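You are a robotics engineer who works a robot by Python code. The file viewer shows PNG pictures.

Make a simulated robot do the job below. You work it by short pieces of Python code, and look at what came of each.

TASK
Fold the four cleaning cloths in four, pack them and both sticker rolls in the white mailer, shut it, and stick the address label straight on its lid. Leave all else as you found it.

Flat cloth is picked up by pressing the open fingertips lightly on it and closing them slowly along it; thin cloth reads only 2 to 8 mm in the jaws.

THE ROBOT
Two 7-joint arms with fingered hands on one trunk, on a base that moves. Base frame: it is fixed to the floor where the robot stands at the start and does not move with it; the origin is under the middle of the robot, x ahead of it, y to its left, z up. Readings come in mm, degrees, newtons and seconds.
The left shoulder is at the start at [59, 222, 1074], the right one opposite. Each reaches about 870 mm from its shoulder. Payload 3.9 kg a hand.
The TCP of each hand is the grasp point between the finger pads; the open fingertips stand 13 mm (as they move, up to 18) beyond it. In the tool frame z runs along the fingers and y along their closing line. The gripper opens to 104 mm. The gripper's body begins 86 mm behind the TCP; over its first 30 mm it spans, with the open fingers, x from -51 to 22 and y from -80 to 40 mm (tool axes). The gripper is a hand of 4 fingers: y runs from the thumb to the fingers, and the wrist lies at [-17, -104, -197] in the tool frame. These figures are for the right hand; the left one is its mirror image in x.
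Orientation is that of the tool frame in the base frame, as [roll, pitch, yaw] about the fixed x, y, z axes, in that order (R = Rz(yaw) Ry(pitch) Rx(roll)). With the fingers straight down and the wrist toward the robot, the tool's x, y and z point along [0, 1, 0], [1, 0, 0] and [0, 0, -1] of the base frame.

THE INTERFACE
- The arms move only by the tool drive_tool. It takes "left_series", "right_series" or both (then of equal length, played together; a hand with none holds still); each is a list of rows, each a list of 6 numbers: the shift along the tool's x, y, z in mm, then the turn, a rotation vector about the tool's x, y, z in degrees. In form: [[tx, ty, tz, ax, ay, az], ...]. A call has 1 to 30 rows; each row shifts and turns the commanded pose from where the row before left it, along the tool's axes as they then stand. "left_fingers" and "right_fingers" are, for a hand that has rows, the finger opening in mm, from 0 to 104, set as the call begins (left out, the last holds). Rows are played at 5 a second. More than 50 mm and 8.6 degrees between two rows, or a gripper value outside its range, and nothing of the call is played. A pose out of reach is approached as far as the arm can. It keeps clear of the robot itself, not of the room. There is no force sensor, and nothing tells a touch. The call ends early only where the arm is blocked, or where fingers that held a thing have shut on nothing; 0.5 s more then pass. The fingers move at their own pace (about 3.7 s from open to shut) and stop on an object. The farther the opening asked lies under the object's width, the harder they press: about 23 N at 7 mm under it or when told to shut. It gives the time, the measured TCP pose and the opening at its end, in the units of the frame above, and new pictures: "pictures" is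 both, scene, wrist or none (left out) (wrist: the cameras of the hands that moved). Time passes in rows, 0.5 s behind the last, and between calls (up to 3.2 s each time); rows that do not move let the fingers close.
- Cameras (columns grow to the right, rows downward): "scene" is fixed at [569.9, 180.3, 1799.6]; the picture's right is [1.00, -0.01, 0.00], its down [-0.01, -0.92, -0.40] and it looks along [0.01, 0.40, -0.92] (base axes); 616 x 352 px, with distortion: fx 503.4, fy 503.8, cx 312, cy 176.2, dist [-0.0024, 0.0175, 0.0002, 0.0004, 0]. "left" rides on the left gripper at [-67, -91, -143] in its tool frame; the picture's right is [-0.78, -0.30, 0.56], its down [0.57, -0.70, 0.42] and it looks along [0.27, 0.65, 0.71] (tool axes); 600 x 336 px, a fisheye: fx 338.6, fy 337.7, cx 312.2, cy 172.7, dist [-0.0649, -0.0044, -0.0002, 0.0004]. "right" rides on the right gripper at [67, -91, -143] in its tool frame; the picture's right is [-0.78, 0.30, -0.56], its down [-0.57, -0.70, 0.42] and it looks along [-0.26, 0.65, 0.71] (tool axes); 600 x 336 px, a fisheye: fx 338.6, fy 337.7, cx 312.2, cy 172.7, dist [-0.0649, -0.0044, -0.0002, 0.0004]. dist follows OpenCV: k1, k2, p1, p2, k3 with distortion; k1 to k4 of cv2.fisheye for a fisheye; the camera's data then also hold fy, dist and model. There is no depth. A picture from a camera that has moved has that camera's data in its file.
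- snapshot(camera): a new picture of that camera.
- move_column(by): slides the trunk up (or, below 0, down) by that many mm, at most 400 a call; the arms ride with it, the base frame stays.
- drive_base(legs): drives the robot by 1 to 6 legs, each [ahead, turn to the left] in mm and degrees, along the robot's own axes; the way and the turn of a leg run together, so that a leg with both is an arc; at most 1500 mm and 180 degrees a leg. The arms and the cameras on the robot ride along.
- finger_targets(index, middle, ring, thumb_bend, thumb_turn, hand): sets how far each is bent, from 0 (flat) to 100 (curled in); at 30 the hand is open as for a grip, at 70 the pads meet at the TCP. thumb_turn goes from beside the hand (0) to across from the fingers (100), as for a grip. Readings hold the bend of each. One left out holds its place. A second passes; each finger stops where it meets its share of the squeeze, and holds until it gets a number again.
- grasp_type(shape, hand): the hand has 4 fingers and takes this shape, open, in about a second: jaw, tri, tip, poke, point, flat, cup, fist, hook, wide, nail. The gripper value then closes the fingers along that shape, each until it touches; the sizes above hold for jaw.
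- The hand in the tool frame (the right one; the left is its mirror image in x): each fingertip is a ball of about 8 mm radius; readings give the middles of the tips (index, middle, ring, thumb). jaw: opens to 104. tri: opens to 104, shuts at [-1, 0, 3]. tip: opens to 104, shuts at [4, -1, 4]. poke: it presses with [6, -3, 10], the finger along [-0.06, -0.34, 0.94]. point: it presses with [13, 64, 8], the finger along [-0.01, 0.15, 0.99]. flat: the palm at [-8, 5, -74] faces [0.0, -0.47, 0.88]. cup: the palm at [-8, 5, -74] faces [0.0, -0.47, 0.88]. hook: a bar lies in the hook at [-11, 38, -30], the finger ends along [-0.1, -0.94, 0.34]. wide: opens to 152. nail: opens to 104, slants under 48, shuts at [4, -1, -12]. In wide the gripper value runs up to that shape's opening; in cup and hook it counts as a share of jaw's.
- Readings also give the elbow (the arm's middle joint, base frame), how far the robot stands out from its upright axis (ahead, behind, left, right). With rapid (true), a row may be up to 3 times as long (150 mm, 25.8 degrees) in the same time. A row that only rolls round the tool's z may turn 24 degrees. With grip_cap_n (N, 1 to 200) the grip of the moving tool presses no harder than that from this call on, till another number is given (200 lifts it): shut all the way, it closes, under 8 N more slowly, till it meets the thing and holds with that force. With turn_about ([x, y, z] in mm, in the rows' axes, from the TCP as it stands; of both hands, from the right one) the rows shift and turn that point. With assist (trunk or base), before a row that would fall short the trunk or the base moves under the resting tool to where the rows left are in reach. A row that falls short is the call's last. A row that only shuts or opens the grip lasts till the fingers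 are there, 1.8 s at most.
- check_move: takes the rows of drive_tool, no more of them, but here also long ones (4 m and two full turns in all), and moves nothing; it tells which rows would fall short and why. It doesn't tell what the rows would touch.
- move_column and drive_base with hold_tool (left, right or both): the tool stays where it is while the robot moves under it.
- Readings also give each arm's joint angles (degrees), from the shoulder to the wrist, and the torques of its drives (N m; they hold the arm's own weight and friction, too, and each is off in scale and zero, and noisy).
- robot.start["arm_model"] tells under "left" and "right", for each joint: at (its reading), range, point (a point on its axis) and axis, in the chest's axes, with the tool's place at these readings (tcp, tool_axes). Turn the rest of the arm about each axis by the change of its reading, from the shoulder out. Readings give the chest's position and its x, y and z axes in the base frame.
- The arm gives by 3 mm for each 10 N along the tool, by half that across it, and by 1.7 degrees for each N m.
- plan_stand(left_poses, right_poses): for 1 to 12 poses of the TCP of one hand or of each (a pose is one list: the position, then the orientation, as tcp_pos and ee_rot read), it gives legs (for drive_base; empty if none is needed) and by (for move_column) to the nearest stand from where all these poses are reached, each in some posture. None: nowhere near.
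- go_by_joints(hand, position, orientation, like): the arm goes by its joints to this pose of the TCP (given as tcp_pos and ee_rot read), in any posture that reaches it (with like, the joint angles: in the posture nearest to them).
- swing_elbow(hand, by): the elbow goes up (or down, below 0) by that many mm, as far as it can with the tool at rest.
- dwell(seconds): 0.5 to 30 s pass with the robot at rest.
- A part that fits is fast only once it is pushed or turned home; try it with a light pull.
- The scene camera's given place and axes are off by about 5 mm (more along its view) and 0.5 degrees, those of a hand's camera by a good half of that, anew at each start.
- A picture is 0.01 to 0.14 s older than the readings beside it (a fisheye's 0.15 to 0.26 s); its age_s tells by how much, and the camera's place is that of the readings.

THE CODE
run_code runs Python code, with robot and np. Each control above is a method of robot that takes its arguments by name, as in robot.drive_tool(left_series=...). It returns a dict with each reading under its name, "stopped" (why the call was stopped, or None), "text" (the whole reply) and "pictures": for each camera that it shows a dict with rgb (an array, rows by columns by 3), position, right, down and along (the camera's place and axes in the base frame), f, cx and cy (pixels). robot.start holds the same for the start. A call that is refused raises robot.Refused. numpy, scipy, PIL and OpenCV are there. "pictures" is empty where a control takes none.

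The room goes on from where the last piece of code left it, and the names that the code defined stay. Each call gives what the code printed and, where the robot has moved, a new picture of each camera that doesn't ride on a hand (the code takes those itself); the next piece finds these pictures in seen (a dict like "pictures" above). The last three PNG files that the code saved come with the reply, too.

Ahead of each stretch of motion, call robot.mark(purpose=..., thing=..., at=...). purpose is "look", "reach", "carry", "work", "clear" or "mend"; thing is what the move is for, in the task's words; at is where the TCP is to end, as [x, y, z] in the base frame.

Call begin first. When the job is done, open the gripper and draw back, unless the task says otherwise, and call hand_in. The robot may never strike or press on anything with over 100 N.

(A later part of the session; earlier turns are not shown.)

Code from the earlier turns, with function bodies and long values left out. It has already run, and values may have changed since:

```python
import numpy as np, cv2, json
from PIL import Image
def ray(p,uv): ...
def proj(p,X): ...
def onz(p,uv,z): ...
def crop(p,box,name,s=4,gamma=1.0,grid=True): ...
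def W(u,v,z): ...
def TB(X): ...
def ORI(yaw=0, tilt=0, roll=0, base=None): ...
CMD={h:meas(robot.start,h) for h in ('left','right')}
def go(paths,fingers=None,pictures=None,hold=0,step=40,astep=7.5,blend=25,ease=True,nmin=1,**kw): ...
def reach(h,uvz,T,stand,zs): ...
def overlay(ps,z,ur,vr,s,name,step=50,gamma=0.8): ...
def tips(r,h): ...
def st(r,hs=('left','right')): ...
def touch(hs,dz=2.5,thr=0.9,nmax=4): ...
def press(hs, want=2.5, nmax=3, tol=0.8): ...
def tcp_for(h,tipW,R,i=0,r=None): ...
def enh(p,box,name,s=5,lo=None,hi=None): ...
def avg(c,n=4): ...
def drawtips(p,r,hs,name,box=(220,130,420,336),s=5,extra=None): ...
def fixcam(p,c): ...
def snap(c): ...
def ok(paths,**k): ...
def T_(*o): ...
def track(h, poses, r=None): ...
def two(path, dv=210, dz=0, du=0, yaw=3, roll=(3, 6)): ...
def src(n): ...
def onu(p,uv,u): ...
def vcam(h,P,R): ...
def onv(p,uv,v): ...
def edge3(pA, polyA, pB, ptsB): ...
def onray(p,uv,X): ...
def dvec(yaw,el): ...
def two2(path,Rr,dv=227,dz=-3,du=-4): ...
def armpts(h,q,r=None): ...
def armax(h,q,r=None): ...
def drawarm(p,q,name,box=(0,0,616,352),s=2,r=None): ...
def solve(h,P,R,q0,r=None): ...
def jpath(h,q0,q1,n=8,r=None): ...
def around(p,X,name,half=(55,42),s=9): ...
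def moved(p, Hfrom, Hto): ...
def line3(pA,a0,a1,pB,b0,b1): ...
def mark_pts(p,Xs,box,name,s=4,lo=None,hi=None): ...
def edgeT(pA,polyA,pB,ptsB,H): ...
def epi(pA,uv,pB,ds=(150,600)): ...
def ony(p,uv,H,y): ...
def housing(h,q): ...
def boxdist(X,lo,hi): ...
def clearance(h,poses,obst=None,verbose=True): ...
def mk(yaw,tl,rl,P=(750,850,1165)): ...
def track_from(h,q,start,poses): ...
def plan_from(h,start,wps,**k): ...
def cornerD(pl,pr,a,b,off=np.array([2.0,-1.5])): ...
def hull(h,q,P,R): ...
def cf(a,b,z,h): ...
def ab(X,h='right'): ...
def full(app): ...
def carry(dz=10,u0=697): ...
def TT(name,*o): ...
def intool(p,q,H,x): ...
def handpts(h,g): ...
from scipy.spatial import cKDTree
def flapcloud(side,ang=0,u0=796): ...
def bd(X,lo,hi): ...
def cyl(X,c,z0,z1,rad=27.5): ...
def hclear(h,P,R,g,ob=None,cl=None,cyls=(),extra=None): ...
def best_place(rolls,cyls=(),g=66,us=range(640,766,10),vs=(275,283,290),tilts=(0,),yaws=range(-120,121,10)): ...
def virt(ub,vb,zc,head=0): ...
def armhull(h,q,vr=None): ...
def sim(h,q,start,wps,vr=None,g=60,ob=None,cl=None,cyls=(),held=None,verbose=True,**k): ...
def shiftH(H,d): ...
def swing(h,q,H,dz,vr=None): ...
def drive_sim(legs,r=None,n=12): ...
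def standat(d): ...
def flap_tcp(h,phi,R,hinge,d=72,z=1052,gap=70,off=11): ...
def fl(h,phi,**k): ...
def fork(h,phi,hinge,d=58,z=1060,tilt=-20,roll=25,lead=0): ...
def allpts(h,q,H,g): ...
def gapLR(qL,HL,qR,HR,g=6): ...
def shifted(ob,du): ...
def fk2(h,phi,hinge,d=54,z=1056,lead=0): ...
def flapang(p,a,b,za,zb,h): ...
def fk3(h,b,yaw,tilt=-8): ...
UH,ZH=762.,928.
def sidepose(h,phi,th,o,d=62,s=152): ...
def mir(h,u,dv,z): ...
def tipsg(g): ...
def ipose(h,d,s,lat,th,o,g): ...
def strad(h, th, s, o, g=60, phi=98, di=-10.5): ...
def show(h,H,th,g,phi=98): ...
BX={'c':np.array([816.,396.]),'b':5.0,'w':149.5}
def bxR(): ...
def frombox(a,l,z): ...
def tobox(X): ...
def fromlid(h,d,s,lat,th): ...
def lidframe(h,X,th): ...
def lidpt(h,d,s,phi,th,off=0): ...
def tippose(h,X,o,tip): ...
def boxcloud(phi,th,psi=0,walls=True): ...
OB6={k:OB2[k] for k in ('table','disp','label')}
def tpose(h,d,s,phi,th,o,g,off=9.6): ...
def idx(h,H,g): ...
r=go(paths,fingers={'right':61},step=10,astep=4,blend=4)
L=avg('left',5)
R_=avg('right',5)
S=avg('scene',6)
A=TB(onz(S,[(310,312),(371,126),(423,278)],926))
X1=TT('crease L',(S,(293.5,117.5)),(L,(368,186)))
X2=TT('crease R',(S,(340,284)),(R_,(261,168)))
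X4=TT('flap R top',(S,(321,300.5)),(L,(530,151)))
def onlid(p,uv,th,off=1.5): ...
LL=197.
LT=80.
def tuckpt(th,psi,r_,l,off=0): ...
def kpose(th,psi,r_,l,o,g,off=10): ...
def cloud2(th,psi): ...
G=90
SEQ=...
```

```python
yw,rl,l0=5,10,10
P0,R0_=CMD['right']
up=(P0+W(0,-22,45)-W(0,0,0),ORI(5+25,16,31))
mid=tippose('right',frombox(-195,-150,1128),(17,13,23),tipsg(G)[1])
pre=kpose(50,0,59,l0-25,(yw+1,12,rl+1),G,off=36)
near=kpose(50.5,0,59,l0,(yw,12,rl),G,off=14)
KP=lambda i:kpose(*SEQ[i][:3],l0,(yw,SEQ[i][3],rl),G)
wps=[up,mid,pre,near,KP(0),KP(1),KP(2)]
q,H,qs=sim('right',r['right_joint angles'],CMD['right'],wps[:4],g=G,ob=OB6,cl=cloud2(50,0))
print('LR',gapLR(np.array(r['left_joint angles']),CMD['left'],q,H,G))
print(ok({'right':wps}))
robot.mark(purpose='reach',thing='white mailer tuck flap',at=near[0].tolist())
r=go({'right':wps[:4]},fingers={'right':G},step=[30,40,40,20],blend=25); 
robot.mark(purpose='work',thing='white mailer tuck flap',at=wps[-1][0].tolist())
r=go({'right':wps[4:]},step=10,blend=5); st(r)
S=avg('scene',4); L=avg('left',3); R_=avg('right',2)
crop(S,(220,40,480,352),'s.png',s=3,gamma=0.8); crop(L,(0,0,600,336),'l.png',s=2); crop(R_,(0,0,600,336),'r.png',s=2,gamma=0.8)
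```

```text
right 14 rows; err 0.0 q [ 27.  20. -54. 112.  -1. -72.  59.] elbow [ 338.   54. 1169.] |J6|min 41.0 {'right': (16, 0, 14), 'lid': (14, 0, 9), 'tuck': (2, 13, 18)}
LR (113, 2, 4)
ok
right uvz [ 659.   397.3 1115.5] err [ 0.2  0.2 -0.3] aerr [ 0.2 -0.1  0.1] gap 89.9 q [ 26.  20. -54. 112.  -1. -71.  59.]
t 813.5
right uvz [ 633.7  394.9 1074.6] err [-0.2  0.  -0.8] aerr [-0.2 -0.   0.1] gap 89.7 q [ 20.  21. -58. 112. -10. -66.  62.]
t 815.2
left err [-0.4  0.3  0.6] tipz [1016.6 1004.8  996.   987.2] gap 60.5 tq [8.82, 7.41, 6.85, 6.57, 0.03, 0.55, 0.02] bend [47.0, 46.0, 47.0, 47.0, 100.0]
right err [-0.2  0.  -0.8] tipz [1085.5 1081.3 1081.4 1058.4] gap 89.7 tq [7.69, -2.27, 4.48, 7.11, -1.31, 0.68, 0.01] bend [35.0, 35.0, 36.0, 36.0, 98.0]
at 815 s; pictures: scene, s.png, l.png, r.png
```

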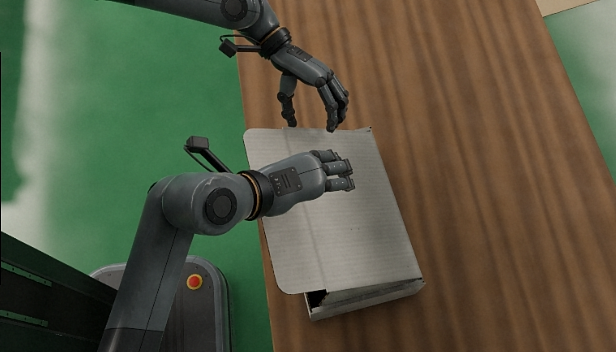

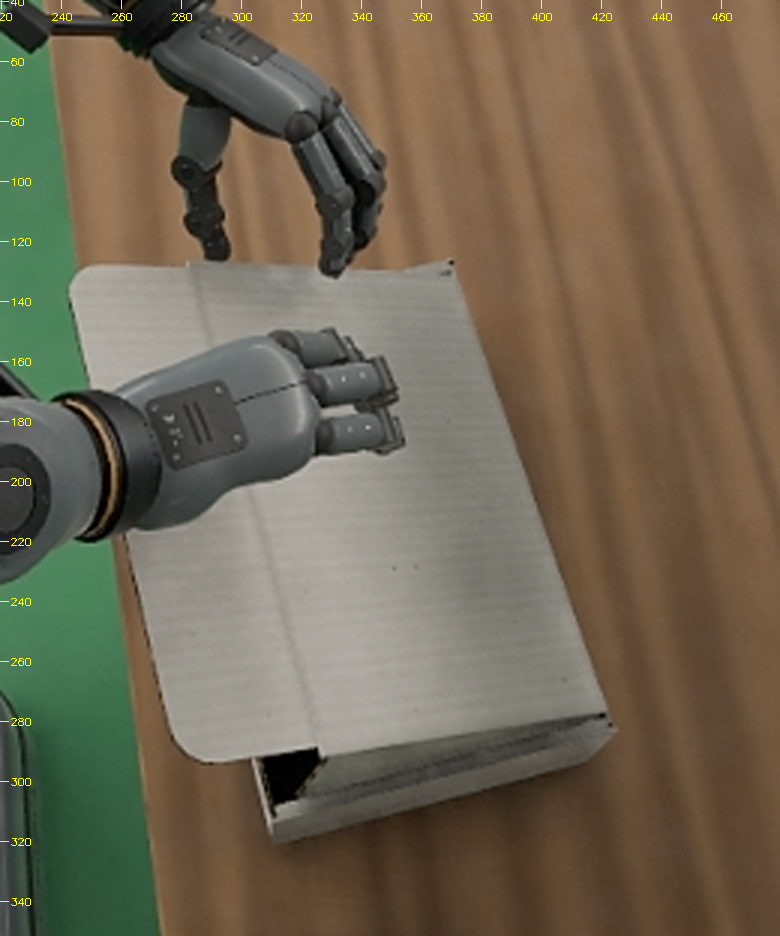

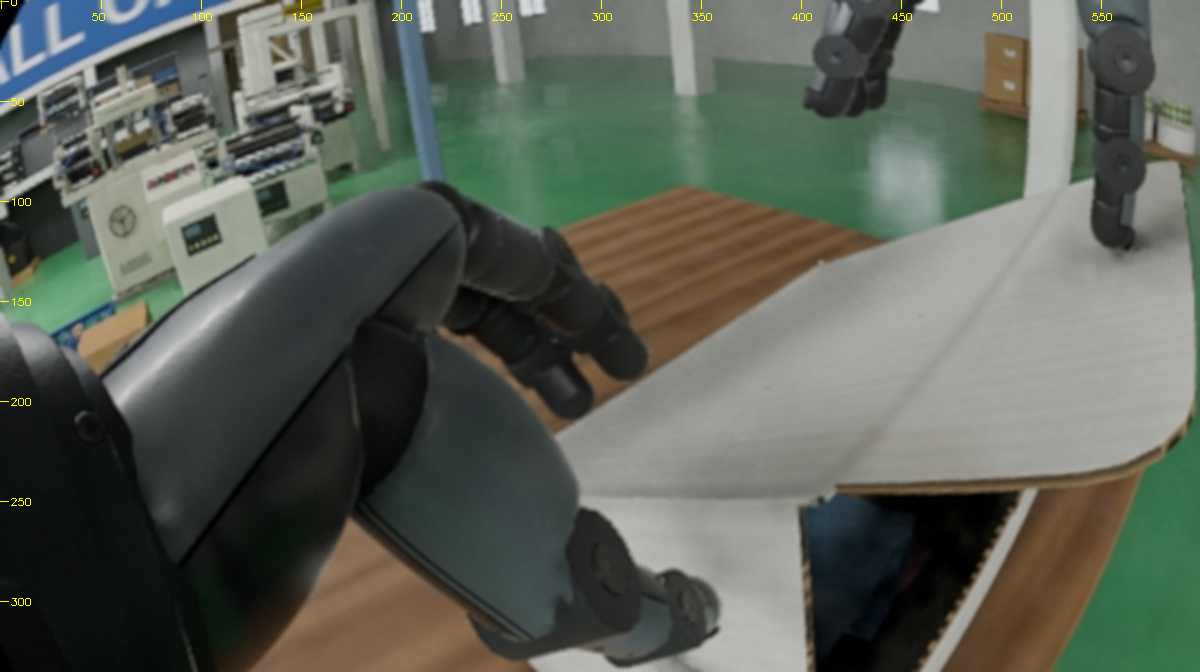

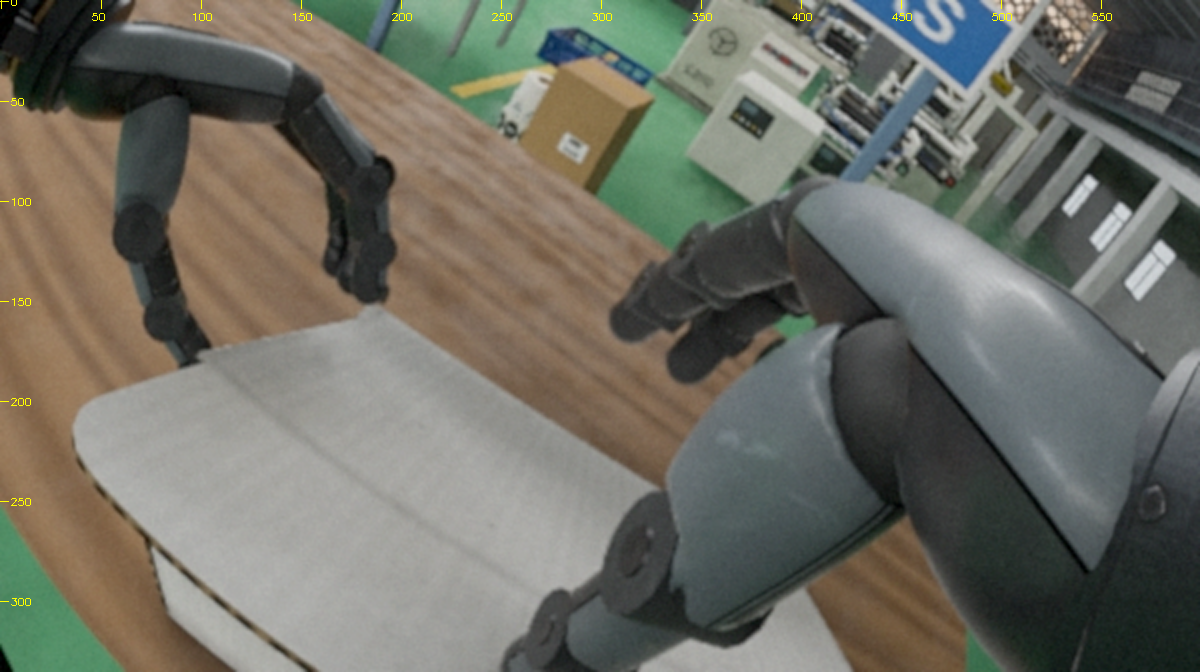

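```python
L=avg('left',5); R_=avg('right',5); S=avg('scene',6)
crop(L,(380,60,600,280),'l.png',s=5); crop(R_,(20,120,240,336),'r.png',s=5); crop(S,(235,100,395,180),'s.png',s=7)
X1=TT('crease L',(S,(282,127.5)),(L,(400,252)),(R_,(98,176)))
X2=TT('crease R',(S,(326,291)),(L,(532,92)))
X3=TT('tuck L corner',(S,(248,128.5)),(L,(570,232)),(R_,(45,202)))
for X in (X1,X2,X3):
    b=tobox(X); print(b.round(1),np.degrees(np.arctan2(-b[0],b[2]-ZH)).round(1),np.hypot(b[0],b[2]-ZH).round())
print(tobox(tips(r,'right')).round(1)); print(tobox(tips(r,'left')).round(1))
print(tobox(TB(onz(S,[(310,312),(371,126),(423,278)],926))).round(1))
```

```text
crease L [ 609.4  530.6 1020.5] 1.6
crease R [ 636.2  237.1 1019.2] 0.6
tuck L corner [ 549.9  516.5 1055.9] 8.7
[-174.   151.4 1020.5] 62.0 197.0
[-172.9 -143.4 1019.2] 62.2 196.0
[-234.6  142.5 1055.9] 61.4 267.0
[[-111.5   31.1 1085.5]
 [-108.2    8.  1081.3]
 [-107.2  -14.7 1081.4]
 [-214.    10.  1058.4]]
[[ -94.9  128.7 1016.6]
 [ -81.8  142.9 1004.8]
 [ -71.8  159.   996. ]
 [-154.   170.9  987.2]]
[[-202.2 -154.3  926. ]
 [   2.9  164.1  926. ]
 [   2.5 -146.9  926. ]]
at 815 s; pictures: l.png, r.png, s.png
```

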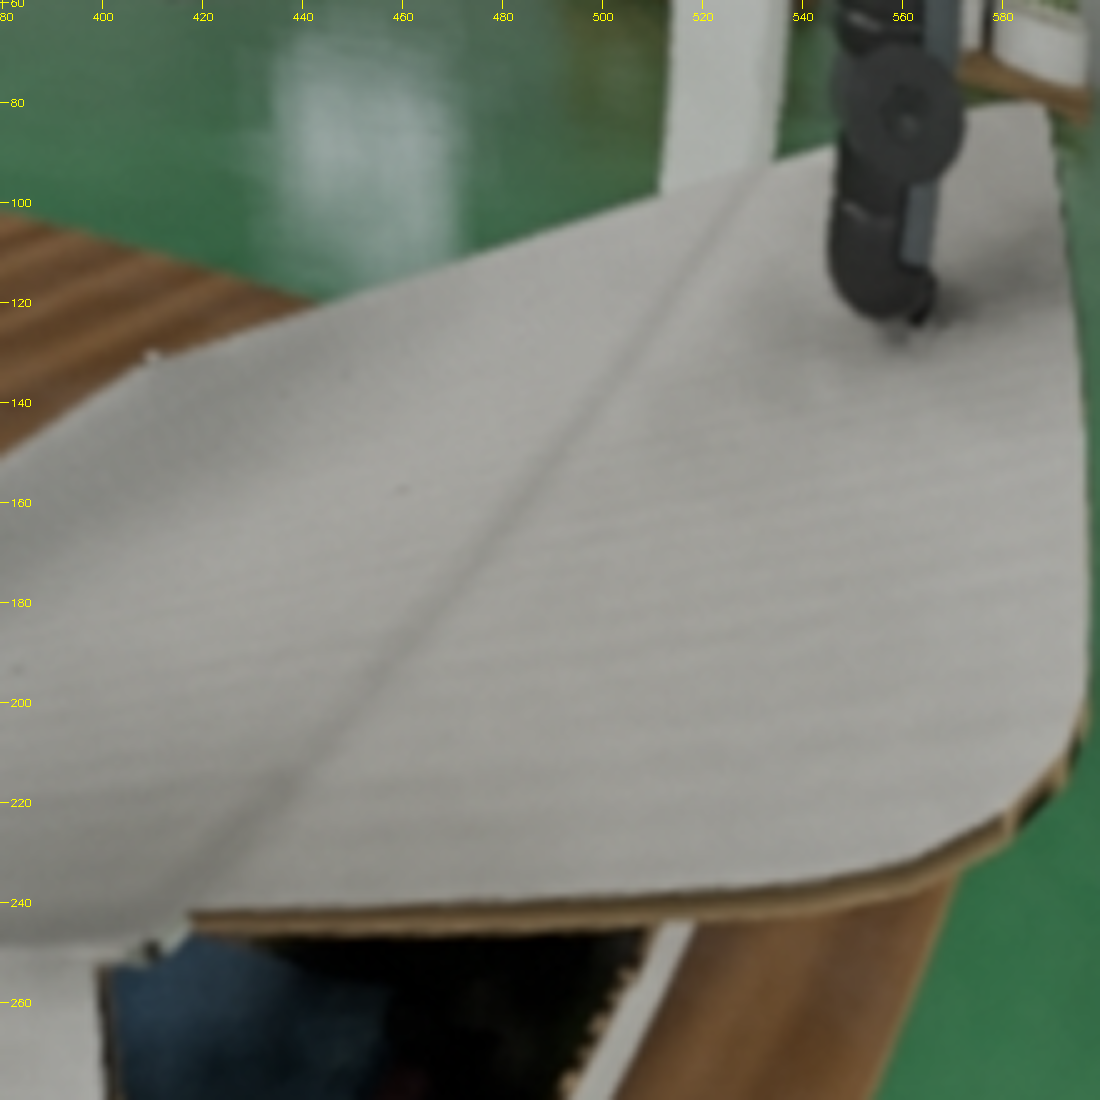

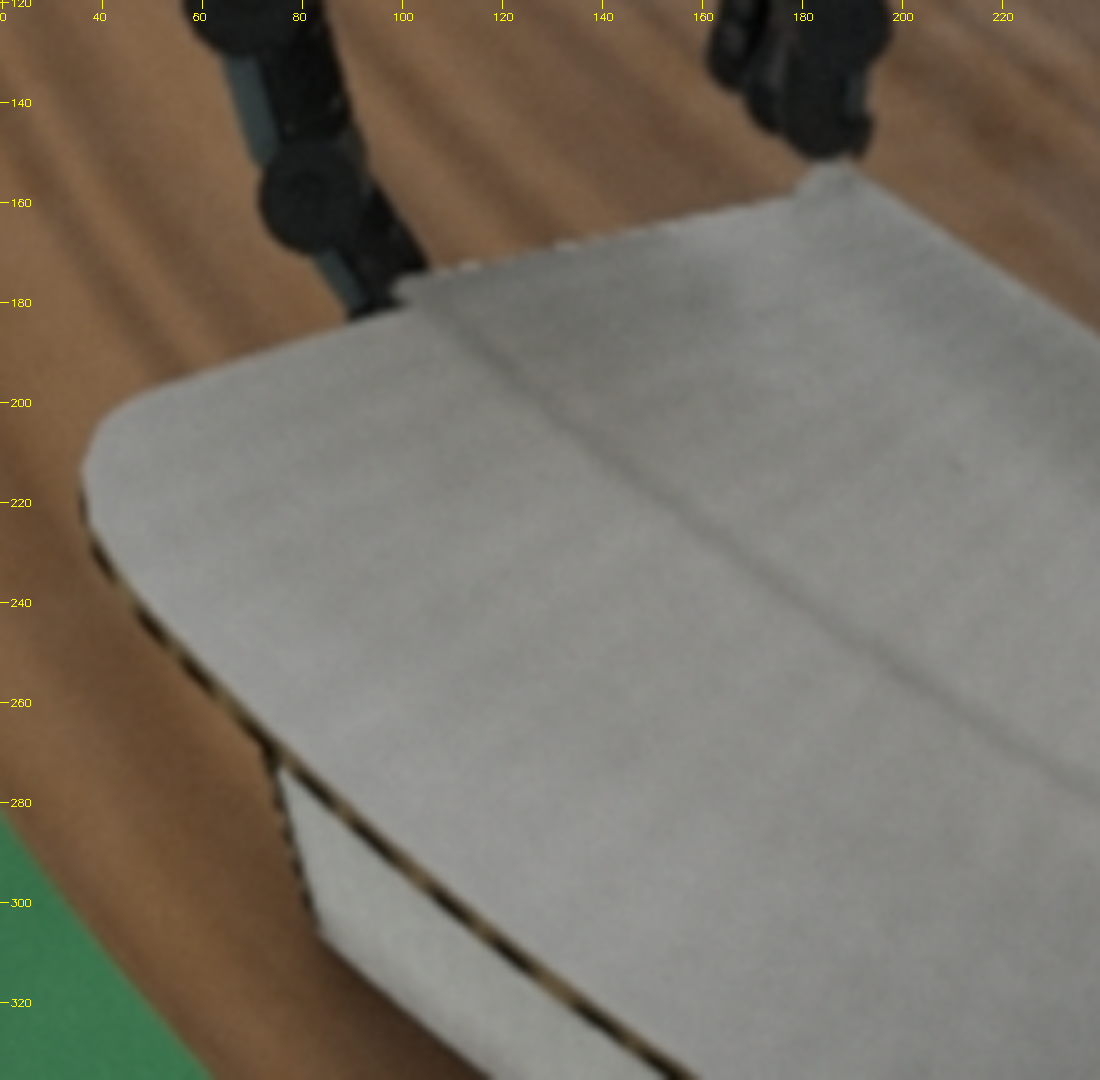

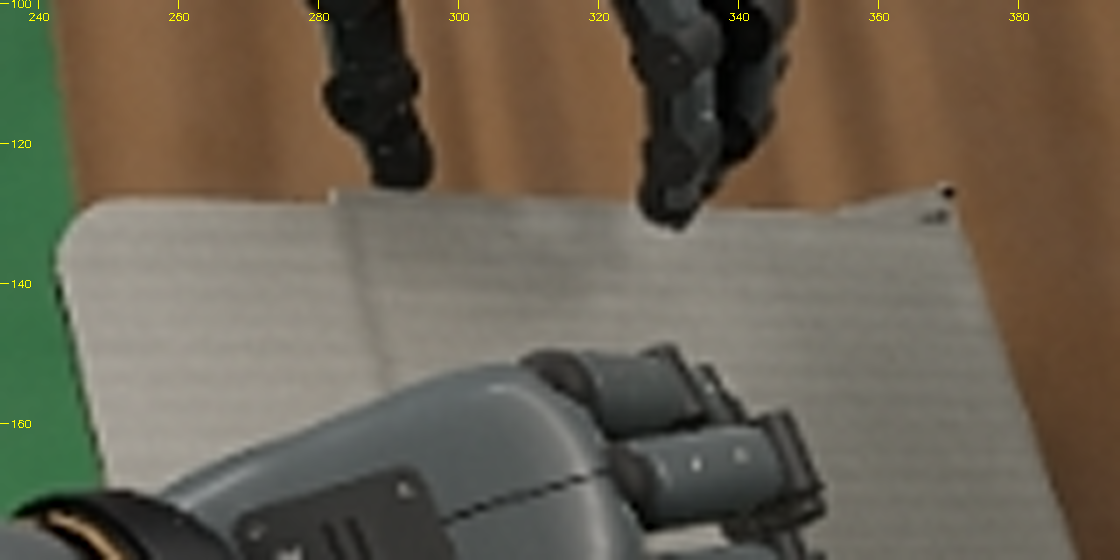

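```python
G=104; l0=25; yw,rl=5,4
SEQ=[(62.5,0,54,15),(75,0,60,21),(89,0,66,28),(89.5,15,64,30),(89.3,30,62,32),(88.8,45,60,34),(87.5,58,58,35),(85,72,56,35),(82,79,55,34),(78,85,54,32),(72,91,54,29),(66,97,53,26),(63,103,52,24),(63,112,51,23),(66,110,51,22),(71,105,51,20)]
KP=lambda i,l=None:kpose(*SEQ[i][:3],l0 if l is None else l,(yw,SEQ[i][3],rl),G)
def lstop(a,l,z,o): return tippose('left',frombox(a,l,z),o,tipsg(104)[0])
for o in [(60,10,0),(55,12,10),(55,10,20)]:
    LW=[lstop(-50,110,1010,(40,15,24)),lstop(24,78,965,o),lstop(22,72,922,o),lstop(14,70,913,o)]
    print(o,'thumb',tobox(TB(LW[-1][0]+LW[-1][1]@tipsg(104)[1])).round())
    ql,Hl,_=sim('left',r['left_joint angles'],CMD['left'],LW,g=104,ob=OB6,cl=cloud2(62,0))
    q=np.array(r['right_joint angles']);H=CMD['right']; gaps=[]
    for i,(th,psi,r_,tl) in enumerate(SEQ):
        q,H,qs=sim('right',q,H,[KP(i)],g=G,ob=OB6,cl=cloud2(th,psi),verbose=(o==(60,10,0)))
        gaps.append(gapLR(ql,Hl,q,H,104)[0])
    print(gaps)
```

```text
(60, 10, 0) thumb [-37. 178. 893.]
left 10 rows; err 0.0 q [ 31.  34. -35.  63.  84. -42. -55.] elbow [ 389.  691. 1214.] |J6|min 38.0 {'left': (16, 9, 15), 'lid': (0, 9, 3), 'walls': (1, 9, 3)}
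right 1 rows; err 0.0 q [ 22.  17. -61. 107. -15. -71.  63.] elbow [ 315.   66. 1154.] |J6|min 71.0 {'tuck': (1, 0, 18)}
right 4 rows; err 0.0 q [ 15.  20. -66. 105. -31. -62.  73.] elbow [ 277.   49. 1143.] |J6|min 62.0 {'tuck': (0, 3, 18)}
right 4 rows; err 0.0 q [ 11.  22. -70.  95. -50. -53.  90.] elbow [ 250.   42. 1138.] |J6|min 53.0 {'tuck': (0, 3, 18)}
right 1 rows; err 0.0 q [ 10.  21. -71.  91. -56. -51.  96.] elbow [ 249.   44. 1137.] |J6|min 51.0 {'tuck': (0, 0, 18)}
right 1 rows; err 0.0 q [ 11.  21. -71.  86. -61. -49. 102.] elbow [ 252.   47. 1137.] |J6|min 49.0 {'lid': (30, 0, 14), 'tuck': (0, 0, 18)}
right 1 rows; err 0.0 q [ 12.  20. -72.  82. -65. -49. 107.] elbow [ 258.   51. 1137.] |J6|min 49.0 {'lid': (21, 0, 14), 'tuck': (0, 0, 18), 'walls': (37, 0, 18)}
right 1 rows; err 0.0 q [ 13.  19. -72.  80. -67. -48. 110.] elbow [ 264.   54. 1138.] |J6|min 48.0 {'lid': (17, 0, 14), 'tuck': (0, 0, 18), 'walls': (28, 0, 18)}
right 1 rows; err 0.0 q [ 14.  19. -71.  79. -66. -48. 109.] elbow [ 270.   57. 1139.] |J6|min 48.0 {'lid': (15, 0, 14), 'tuck': (-1, 0, 18), 'walls': (17, 0, 18)}
right 1 rows; err 0.0 q [ 15.  19. -70.  81. -62. -47. 106.] elbow [ 272.   57. 1139.] |J6|min 47.0 {'lid': (16, 0, 14), 'tuck': (-1, 0, 18), 'walls': (12, 0, 18)}
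right 1 rows; err 0.0 q [ 15.  19. -69.  84. -57. -47.  99.] elbow [ 273.   57. 1140.] |J6|min 47.0 {'lid': (19, 0, 14), 'tuck': (-1, 0, 18), 'walls': (8, 0, 18)}
right 1 rows; err 0.0 q [ 16.  19. -67.  88. -48. -49.  91.] elbow [ 278.   58. 1141.] |J6|min 49.0 {'lid': (22, 0, 14), 'tuck': (-1, 0, 18), 'walls': (11, 0, 18)}
right 1 rows; err 0.0 q [ 17.  18. -66.  91. -39. -51.  83.] elbow [ 288.   60. 1144.] |J6|min 51.0 {'lid': (27, 0, 14), 'tuck': (-1, 0, 18), 'walls': (27, 0, 18)}
right 1 rows; err 0.0 q [ 19.  18. -65.  92. -34. -53.  80.] elbow [ 297.   62. 1147.] |J6|min 53.0 {'lid': (26, 0, 16), 'tuck': (-1, 0, 18), 'walls': (36, 0, 18)}
right 1 rows; err 0.0 q [ 20.  17. -65.  90. -32. -52.  79.] elbow [ 303.   66. 1148.] |J6|min 52.0 {'lid': (18, 0, 16), 'tuck': (-1, 0, 18), 'walls': (35, 0, 18)}
right 1 rows; err 0.0 q [ 20.  17. -65.  89. -32. -52.  79.] elbow [ 302.   67. 1148.] |J6|min 52.0 {'lid': (16, 0, 16), 'tuck': (-1, 0, 18), 'walls': (25, 0, 18)}
right 1 rows; err 0.0 q [ 20.  16. -66.  87. -31. -51.  79.] elbow [ 300.   70. 1146.] |J6|min 51.0 {'lid': (12, 0, 14), 'tuck': (-1, 0, 18), 'walls': (8, 0, 18)}
[96, 113, 121, 124, 125, 125, 124, 115, 108, 101, 94, 87, 81, 74, 73, 77]
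(55, 12, 10) thumb [-45. 173. 887.]
left 9 rows; err 0.0 q [ 34.  31. -30.  53.  92. -48. -58.] elbow [ 402.  675. 1216.] |J6|min 38.0 {'left': (13, 7, 18), 'lid': (2, 8, 3), 'walls': (2, 8, 4)}
[123, 122, 130, 133, 135, 135, 133, 125, 118, 112, 105, 98, 92, 85, 85, 87]
(55, 10, 20) thumb [-46. 173. 889.]
left 9 rows; err 4.9 q [ 46.  22. -19.  26.  91. -62. -68.] elbow [ 452.  622. 1248.] |J6|min 38.0 {'left': (13, 7, 18), 'lid': (5, 8, 3), 'walls': (2, 8, 4)}
[111, 133, 152, 155, 157, 153, 145, 135, 130, 125, 120, 113, 107, 99, 99, 98]
at 815 s; pictures: none, as the robot has not moved
```

```python
yw,rl=7,9
o=(60,10,0)
LW=[lstop(-45,112,1012,(41,15,22)),lstop(22,80,968,(57,11,4)),lstop(22,72,925,o),lstop(15,70,913,o)]
RW=[kpose(71,0,58,15,(6,19,10),G,off=13),kpose(82,0,63,21,(7,25,9),G,off=12),kpose(89,2,66,l0,(yw,29,rl),G,off=12),KP(4)]
sim('left',r['left_joint angles'],CMD['left'],LW,g=104,ob=OB6,cl=cloud2(62,0))
sim('right',r['right_joint angles'],CMD['right'],RW,g=104,ob=OB6)
print(ok({'left':LW,'right':RW}))
robot.mark(purpose='work',thing='white mailer tuck flap',at=RW[-1][0].tolist())
r=go({'left':LW,'right':RW},fingers={'left':104,'right':104},step=[22,22,16,10],astep=6,blend=15); st(r)
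S=avg('scene',4); L=avg('left',3); R_=avg('right',2)
crop(S,(200,40,480,352),'s.png',s=3,gamma=0.8); crop(L,(0,0,600,336),'l.png',s=2); crop(R_,(0,0,600,336),'r.png',s=2,gamma=0.8)
```

```text
left 9 rows; err 0.0 q [ 31.  34. -35.  63.  84. -42. -55.] elbow [ 390.  690. 1214.] |J6|min 38.0 {'left': (16, 8, 15), 'lid': (1, 8, 3), 'walls': (2, 8, 3)}
right 7 rows; err 0.0 q [  5.  20. -63.  86. -67. -36. 103.] elbow [ 222.   49. 1131.] |J6|min 36.0 {}
ok
left uvz [778.6 520.4 907.3] err [-0.3 -0.4  0.8] aerr [-0.1  0.2 -0.2] gap 94.8 q [ 31.  33. -34.  62.  84. -43. -56.]
right uvz [586.  407.9 945. ] err [-2.   0.3  1.4] aerr [-0.3  0.5  0.2] gap 90.5 q [  4.  20. -62.  87. -66. -36. 101.]
t 819.1
left err [-0.3 -0.4  0.8] tipz [914.8 913.9 916.9 895.3] gap 94.8 tq [15.32, 6.23, 5.68, 6.56, -0.09, 0.43, 0.09] bend [31.0, 30.0, 30.0, 35.0, 98.0]
right err [-2.   0.3  1.4] tipz [974.9 971.5 969.8 913.8] gap 90.5 tq [3.62, -1.42, 2.51, 5.24, -0.34, -0.12, -0.12] bend [31.0, 30.0, 30.0, 40.0, 98.0]
at 820 s; pictures: scene, s.png, l.png, r.png
```

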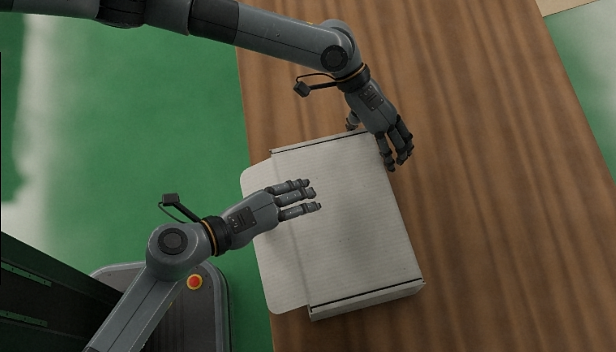

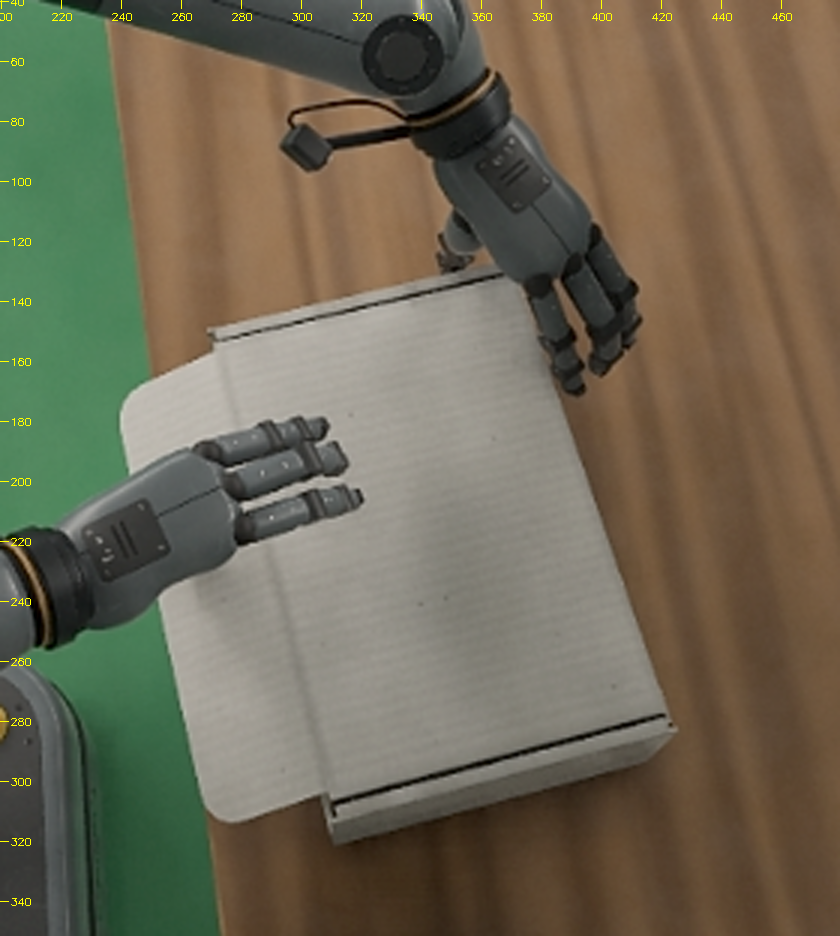

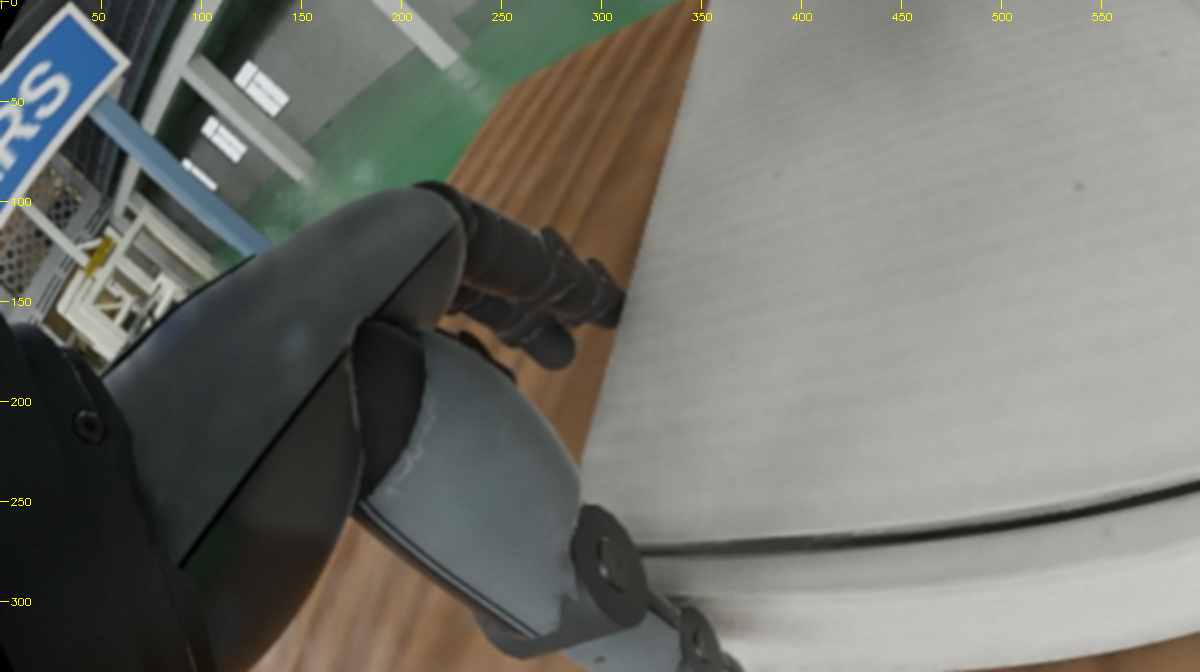

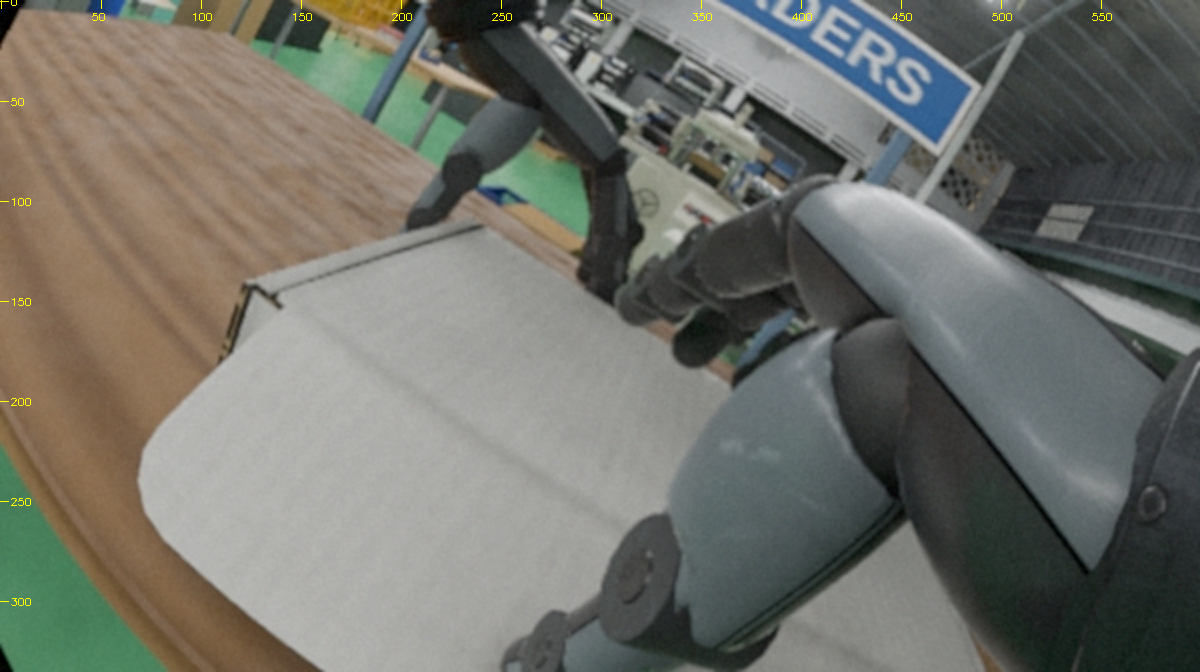

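```python
sn=robot.snapshot(camera='scene'); print([k for k in sn.keys()], sn['text'][:600])
print(tobox(tips(r,'right')).round(1), r['right_fingertips']); print(tobox(tips(r,'left')).round(1), r['left_fingertips'])
S=avg('scene',6); R_=avg('right',5)
crop(S,(230,130,330,210),'s.png',s=10); crop(S,(250,260,350,330),'s2.png',s=10); crop(R_,(60,110,320,336),'r.png',s=4)
X1=TT('tuck root L',(S,(270.3,156)),(R_,(140,153.5)))
X2=TT('wall corner',(S,(268.7,149)),(R_,(122,141)))
X3=TT('tuck corner',(S,(241.2,170.8)),(R_,(72,221)))
for X in (X1,X2,X3): print(tobox(X).round(1))
print(tobox(TB(onz(S,[(310,312),(268.7,149),(423,278)],926))).round(1))
```

```text
['stopped', 'text', 'taken', 'pictures'] taken
[[-158.3   49.8  974.9]
 [-152.6   27.5  971.5]
 [-150.6    3.5  969.8]
 [-254.1   26.6  913.8]] [[11.9, 59.7, 3.4], [-11.4, 60.4, 4.2], [-35.3, 58.6, 1.4], [1.0, -55.7, 2.6]]
[[ 12.2  69.9 914.8]
 [ 32.5  80.  913.9]
 [ 53.8  92.4 916.9]
 [-36.2 178.  895.3]] [[-12.0, 58.7, 2.8], [10.7, 59.9, 3.8], [35.3, 60.3, 0.8], [-0.2, -60.7, 1.5]]
tuck root L [580.3 521.9 926.7] 3.9
wall corner [579.2 538.4 925.3] 3.3
tuck corner [519.6 511.5 904.6] 2.7
[-203.8  145.2  926.7]
[-203.4  161.7  925.3]
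[-265.2  140.2  904.6]
[[-202.2 -154.3  926. ]
 [-204.2  164.4  926. ]
 [   2.5 -146.9  926. ]]
at 822 s; pictures: s.png, s2.png, r.png
```

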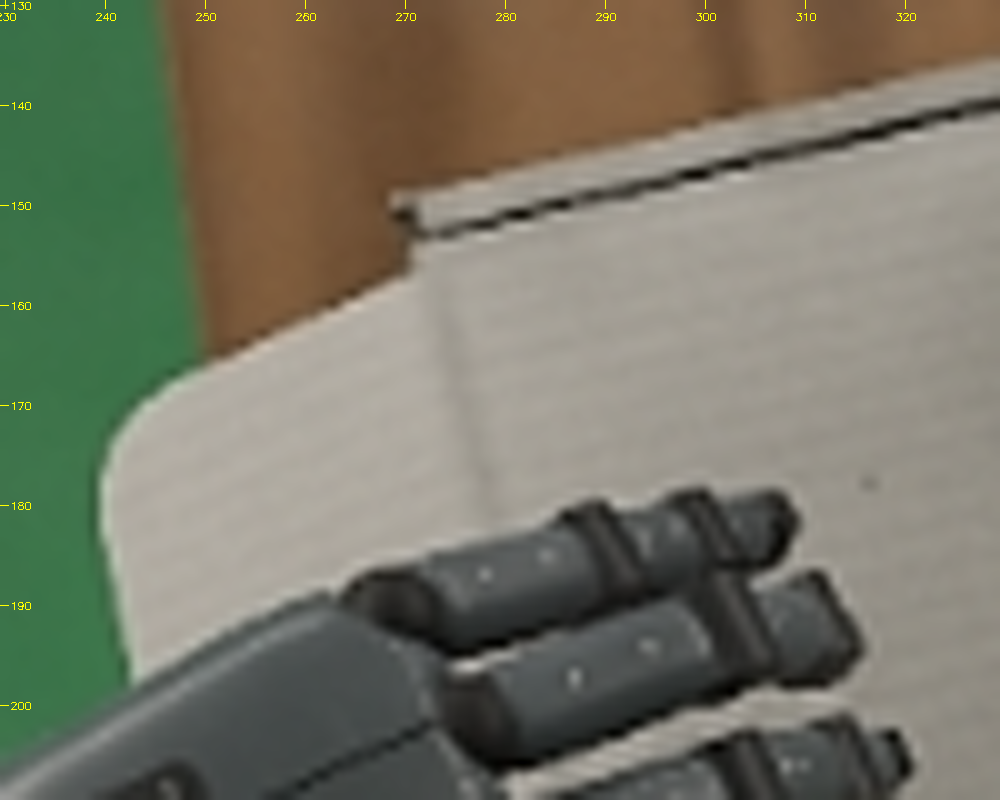

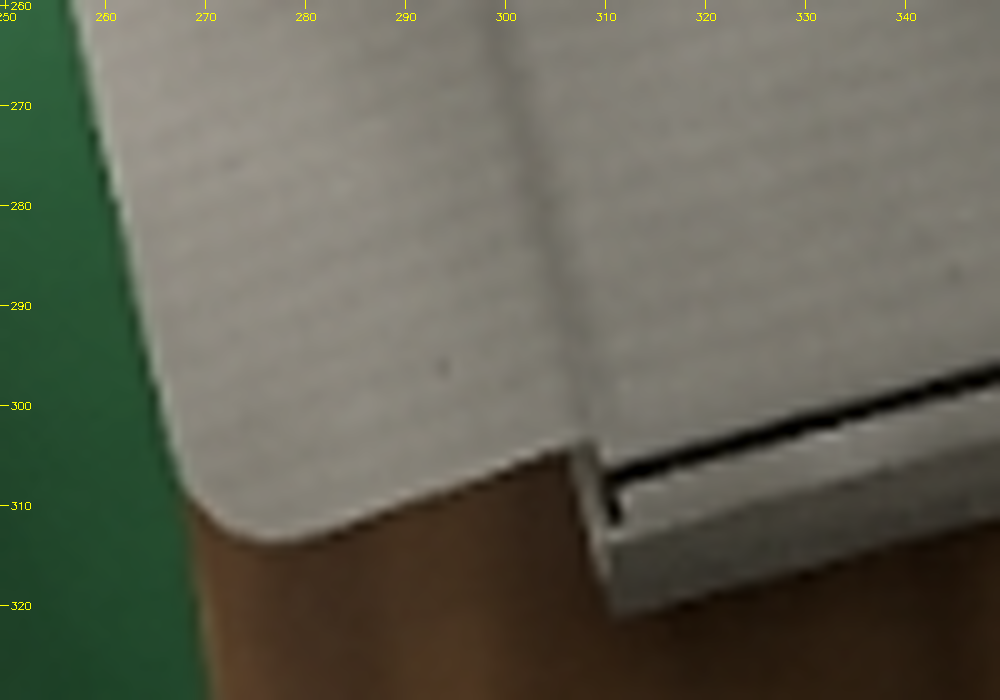

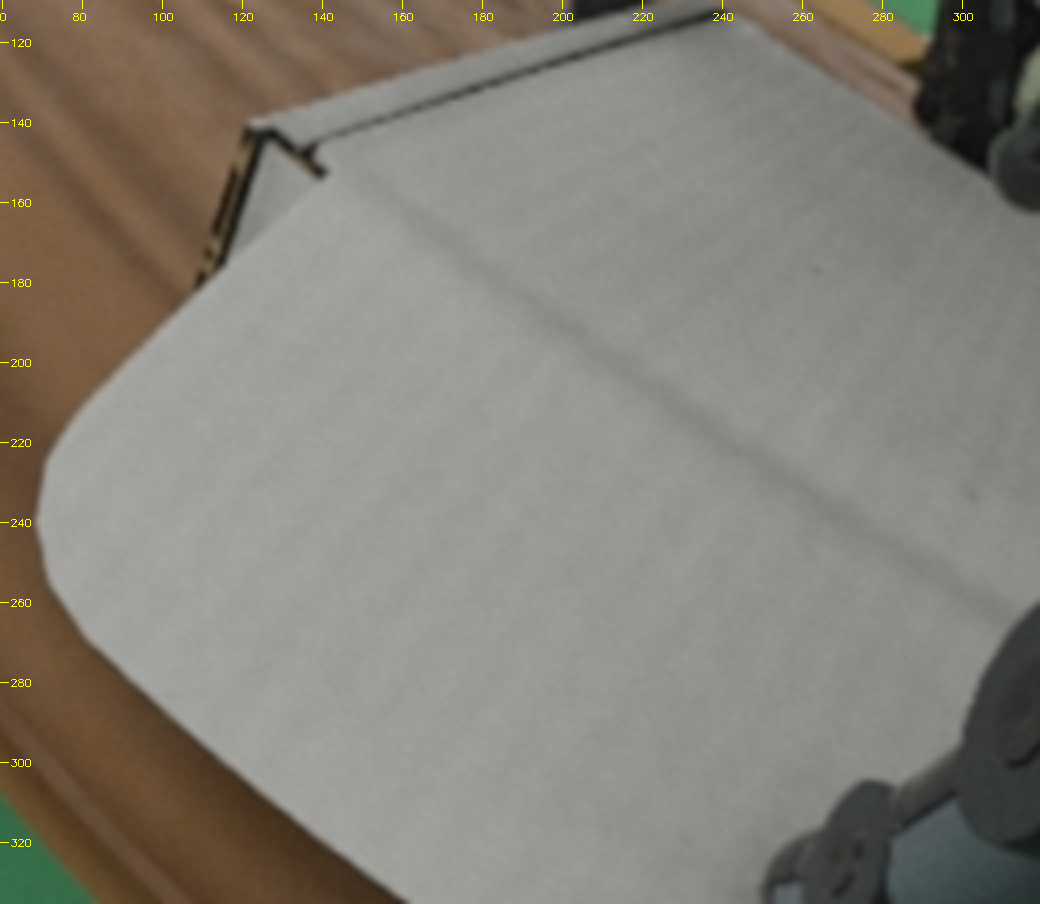

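```python
BX['c']=np.array([795.,395.])
RW=[KP(i) for i in (5,6,7,8)]
print(ok({'right':RW}))
robot.mark(purpose='work',thing='white mailer tuck flap',at=RW[-1][0].tolist())
r=go({'right':RW},step=9,astep=4,blend=6); st(r)
def look3():
    global S,L,R_
    S=avg('scene',5); L=avg('left',2); R_=avg('right',4)
    crop(S,(200,40,480,352),'s.png',s=3,gamma=0.8); crop(L,(0,0,600,336),'l.png',s=2); crop(R_,(0,0,600,336),'r.png',s=2,gamma=0.8)
    print('R',tobox(tips(r,'right')).round(1).tolist(), r['right_fingertips'][3]); print('L',tobox(tips(r,'left')).round(1).tolist())
look3()
```

```text
ok
right uvz [615.4 411.1 941.9] err [-3.7  0.9 -1.3] aerr [-0.   0.6 -0.1] gap 91.8 q [  8.  18. -61.  81. -70. -34. 107.]
t 826.3
left err [2.3 0.9 1.3] tipz [916.4 914.5 917.5 895.7] gap 97.1 tq [12.9, 4.87, 4.26, 6.47, 0.15, -0.6, -0.04] bend [29.0, 30.0, 30.0, 35.0, 98.0]
right err [-3.7  0.9 -1.3] tipz [973.5 970.1 968.3 907.8] gap 91.8 tq [7.12, -2.59, 5.25, 6.77, -0.58, -0.89, -0.23] bend [31.0, 30.0, 30.0, 40.0, 97.0]
R [[-128.6, 50.0, 973.5], [-122.9, 27.6, 970.1], [-120.9, 3.7, 968.3], [-226.9, 27.1, 907.8]] [1.1, -60.2, 1.4]
L [[17.5, 70.0, 916.4], [36.7, 81.4, 914.5], [57.8, 93.9, 917.5], [-32.9, 178.7, 895.7]]
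at 827 s; pictures: scene, s.png, l.png, r.png
```

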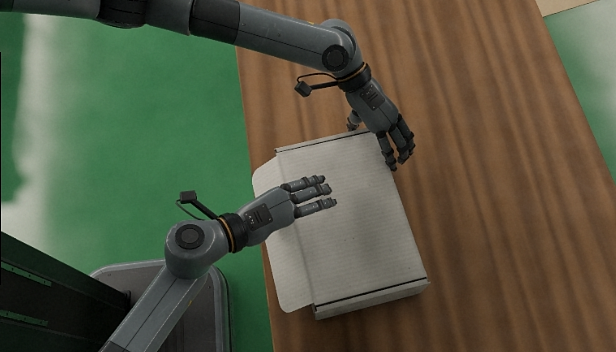

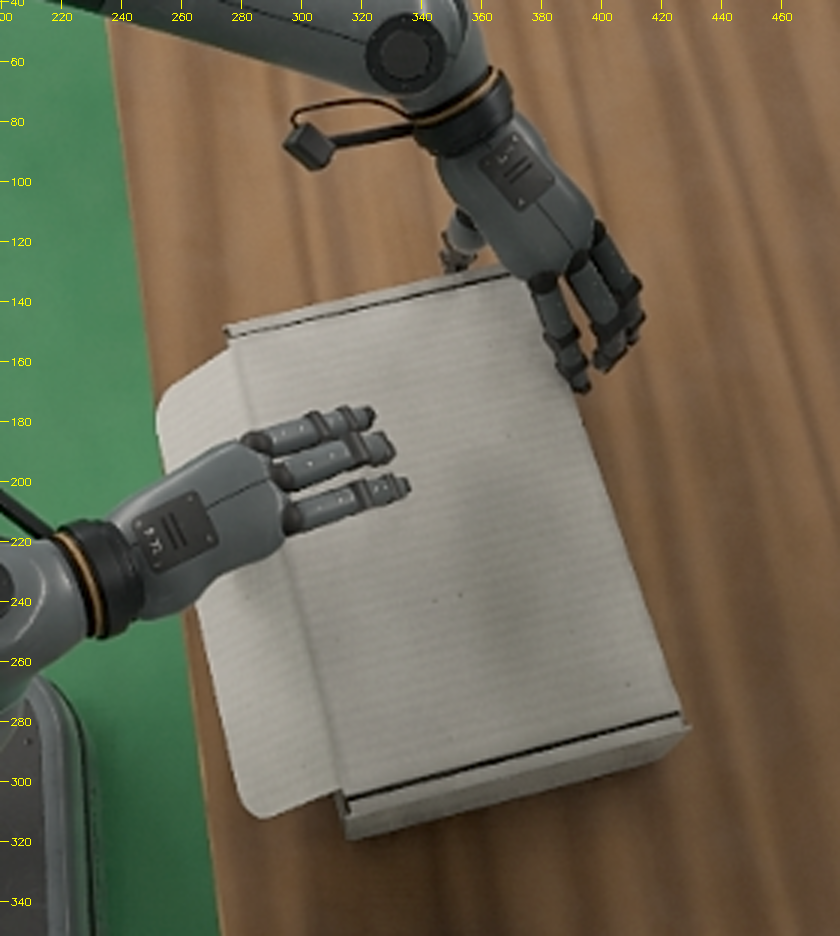

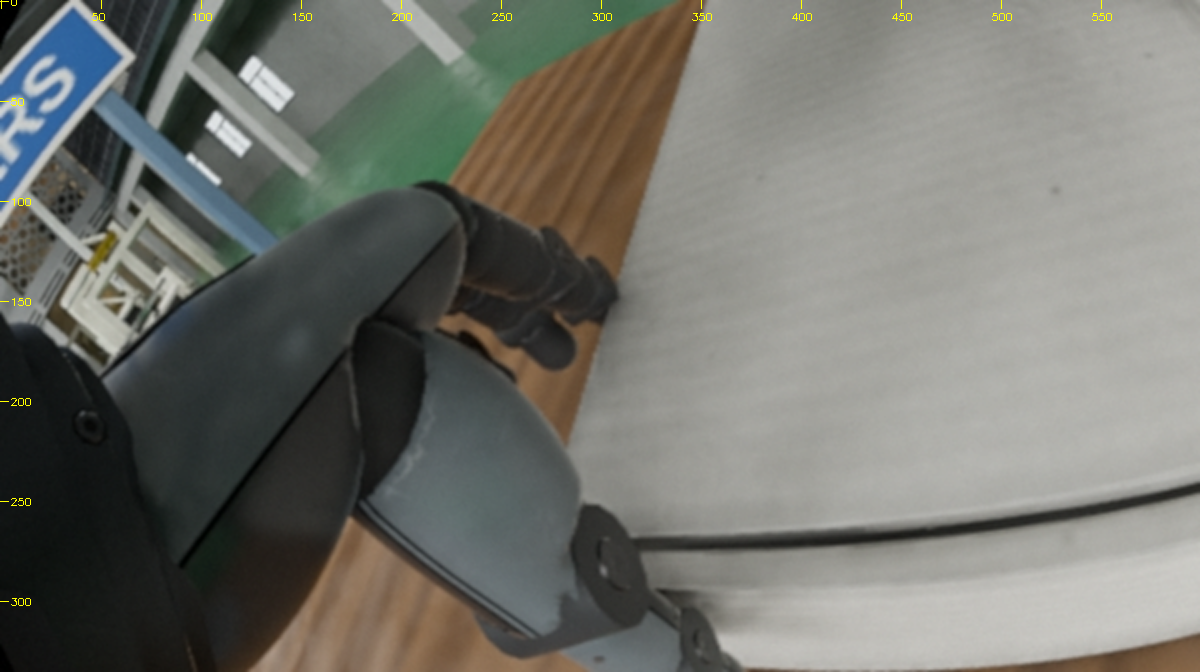

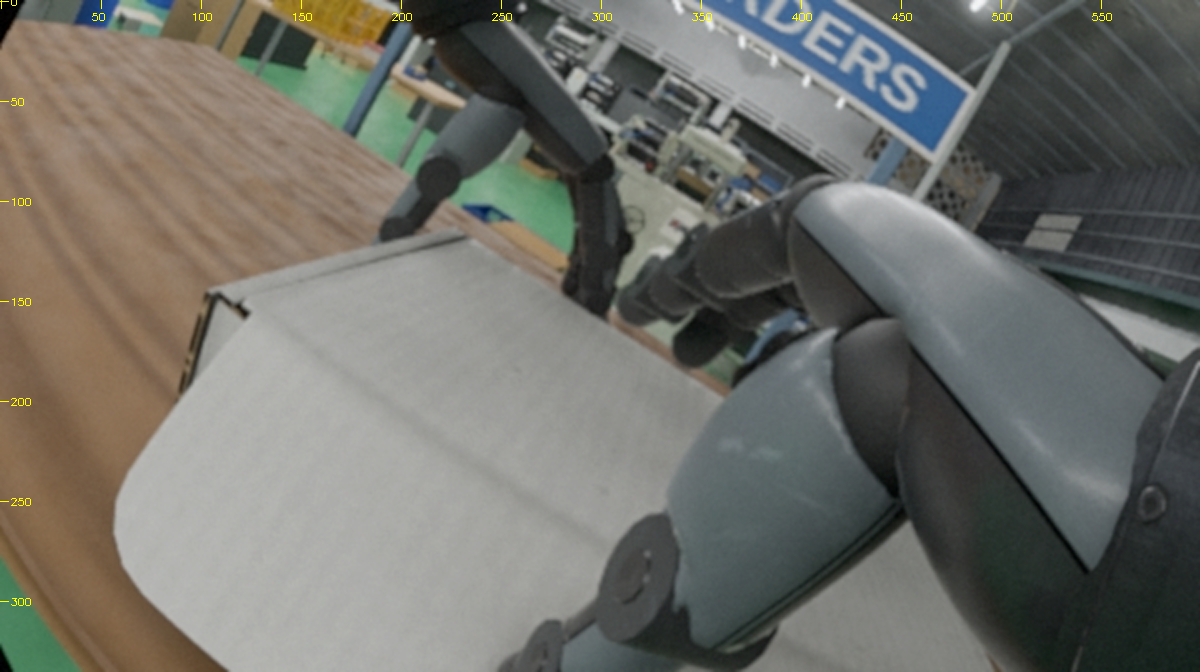

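```python
def overlay(p,box,name,th,psi,s=4,gamma=1.0,dl=0):
    im=crop(p,box,name,s=s,gamma=gamma).copy()
    def line(A,B,c):
        X=np.array([W(*(A+(B-A)*t)) for t in np.linspace(0,1,12)]); uv=(proj(p,X)-[box[0],box[1]]+0.5)*s
        cv2.polylines(im,[uv.round().astype(np.int32)],False,c,1,cv2.LINE_AA)
    K=lambda r_,l:tuckpt(th,psi,r_,l+dl,1.5)
    for a,b in [((0,-149),(0,149)),((0,144),(62,144)),((0,-144),(62,-144)),((LT,-126),(LT,126))]: line(K(*a),K(*b),(255,0,0))
    for l in (-149,149): line(frombox(0,l+dl,ZH+1),K(0,l),(255,0,0))
    for a,b in [((-202,-159),(-202,159)),((-202,159),(2,159)),((-202,-159),(2,-159)),((2,-159),(2,159))]: line(frombox(a[0],a[1]+dl,926),frombox(b[0],b[1]+dl,926),(0,255,255))
    Image.fromarray(im).save(name)
print(tobox(TB(onz(S,[(314.7,311),(274,147.7),(427.7,277.5)],926))).round(1))
X2=TT('wall corner',(S,(274,147.7)),(R_,(103,145.5))); print(tobox(X2))
BX['c']=np.array([804.5,397.]); BX['b']=4.8
overlay(S,(240,110,440,330),'s.png',88.7,45,s=5,dl=3.5); overlay(R_,(40,100,340,336),'r.png',88.7,45,s=4)
```

```text
[[-193.1 -154.8  926. ]
 [-192.6  164.5  926. ]
 [  11.7 -148.1  926. ]]
wall corner [589.7 540.5 924.5] 2.8
[-191.9  162.8  924.5]
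at 827 s; pictures: s.png, r.png
```

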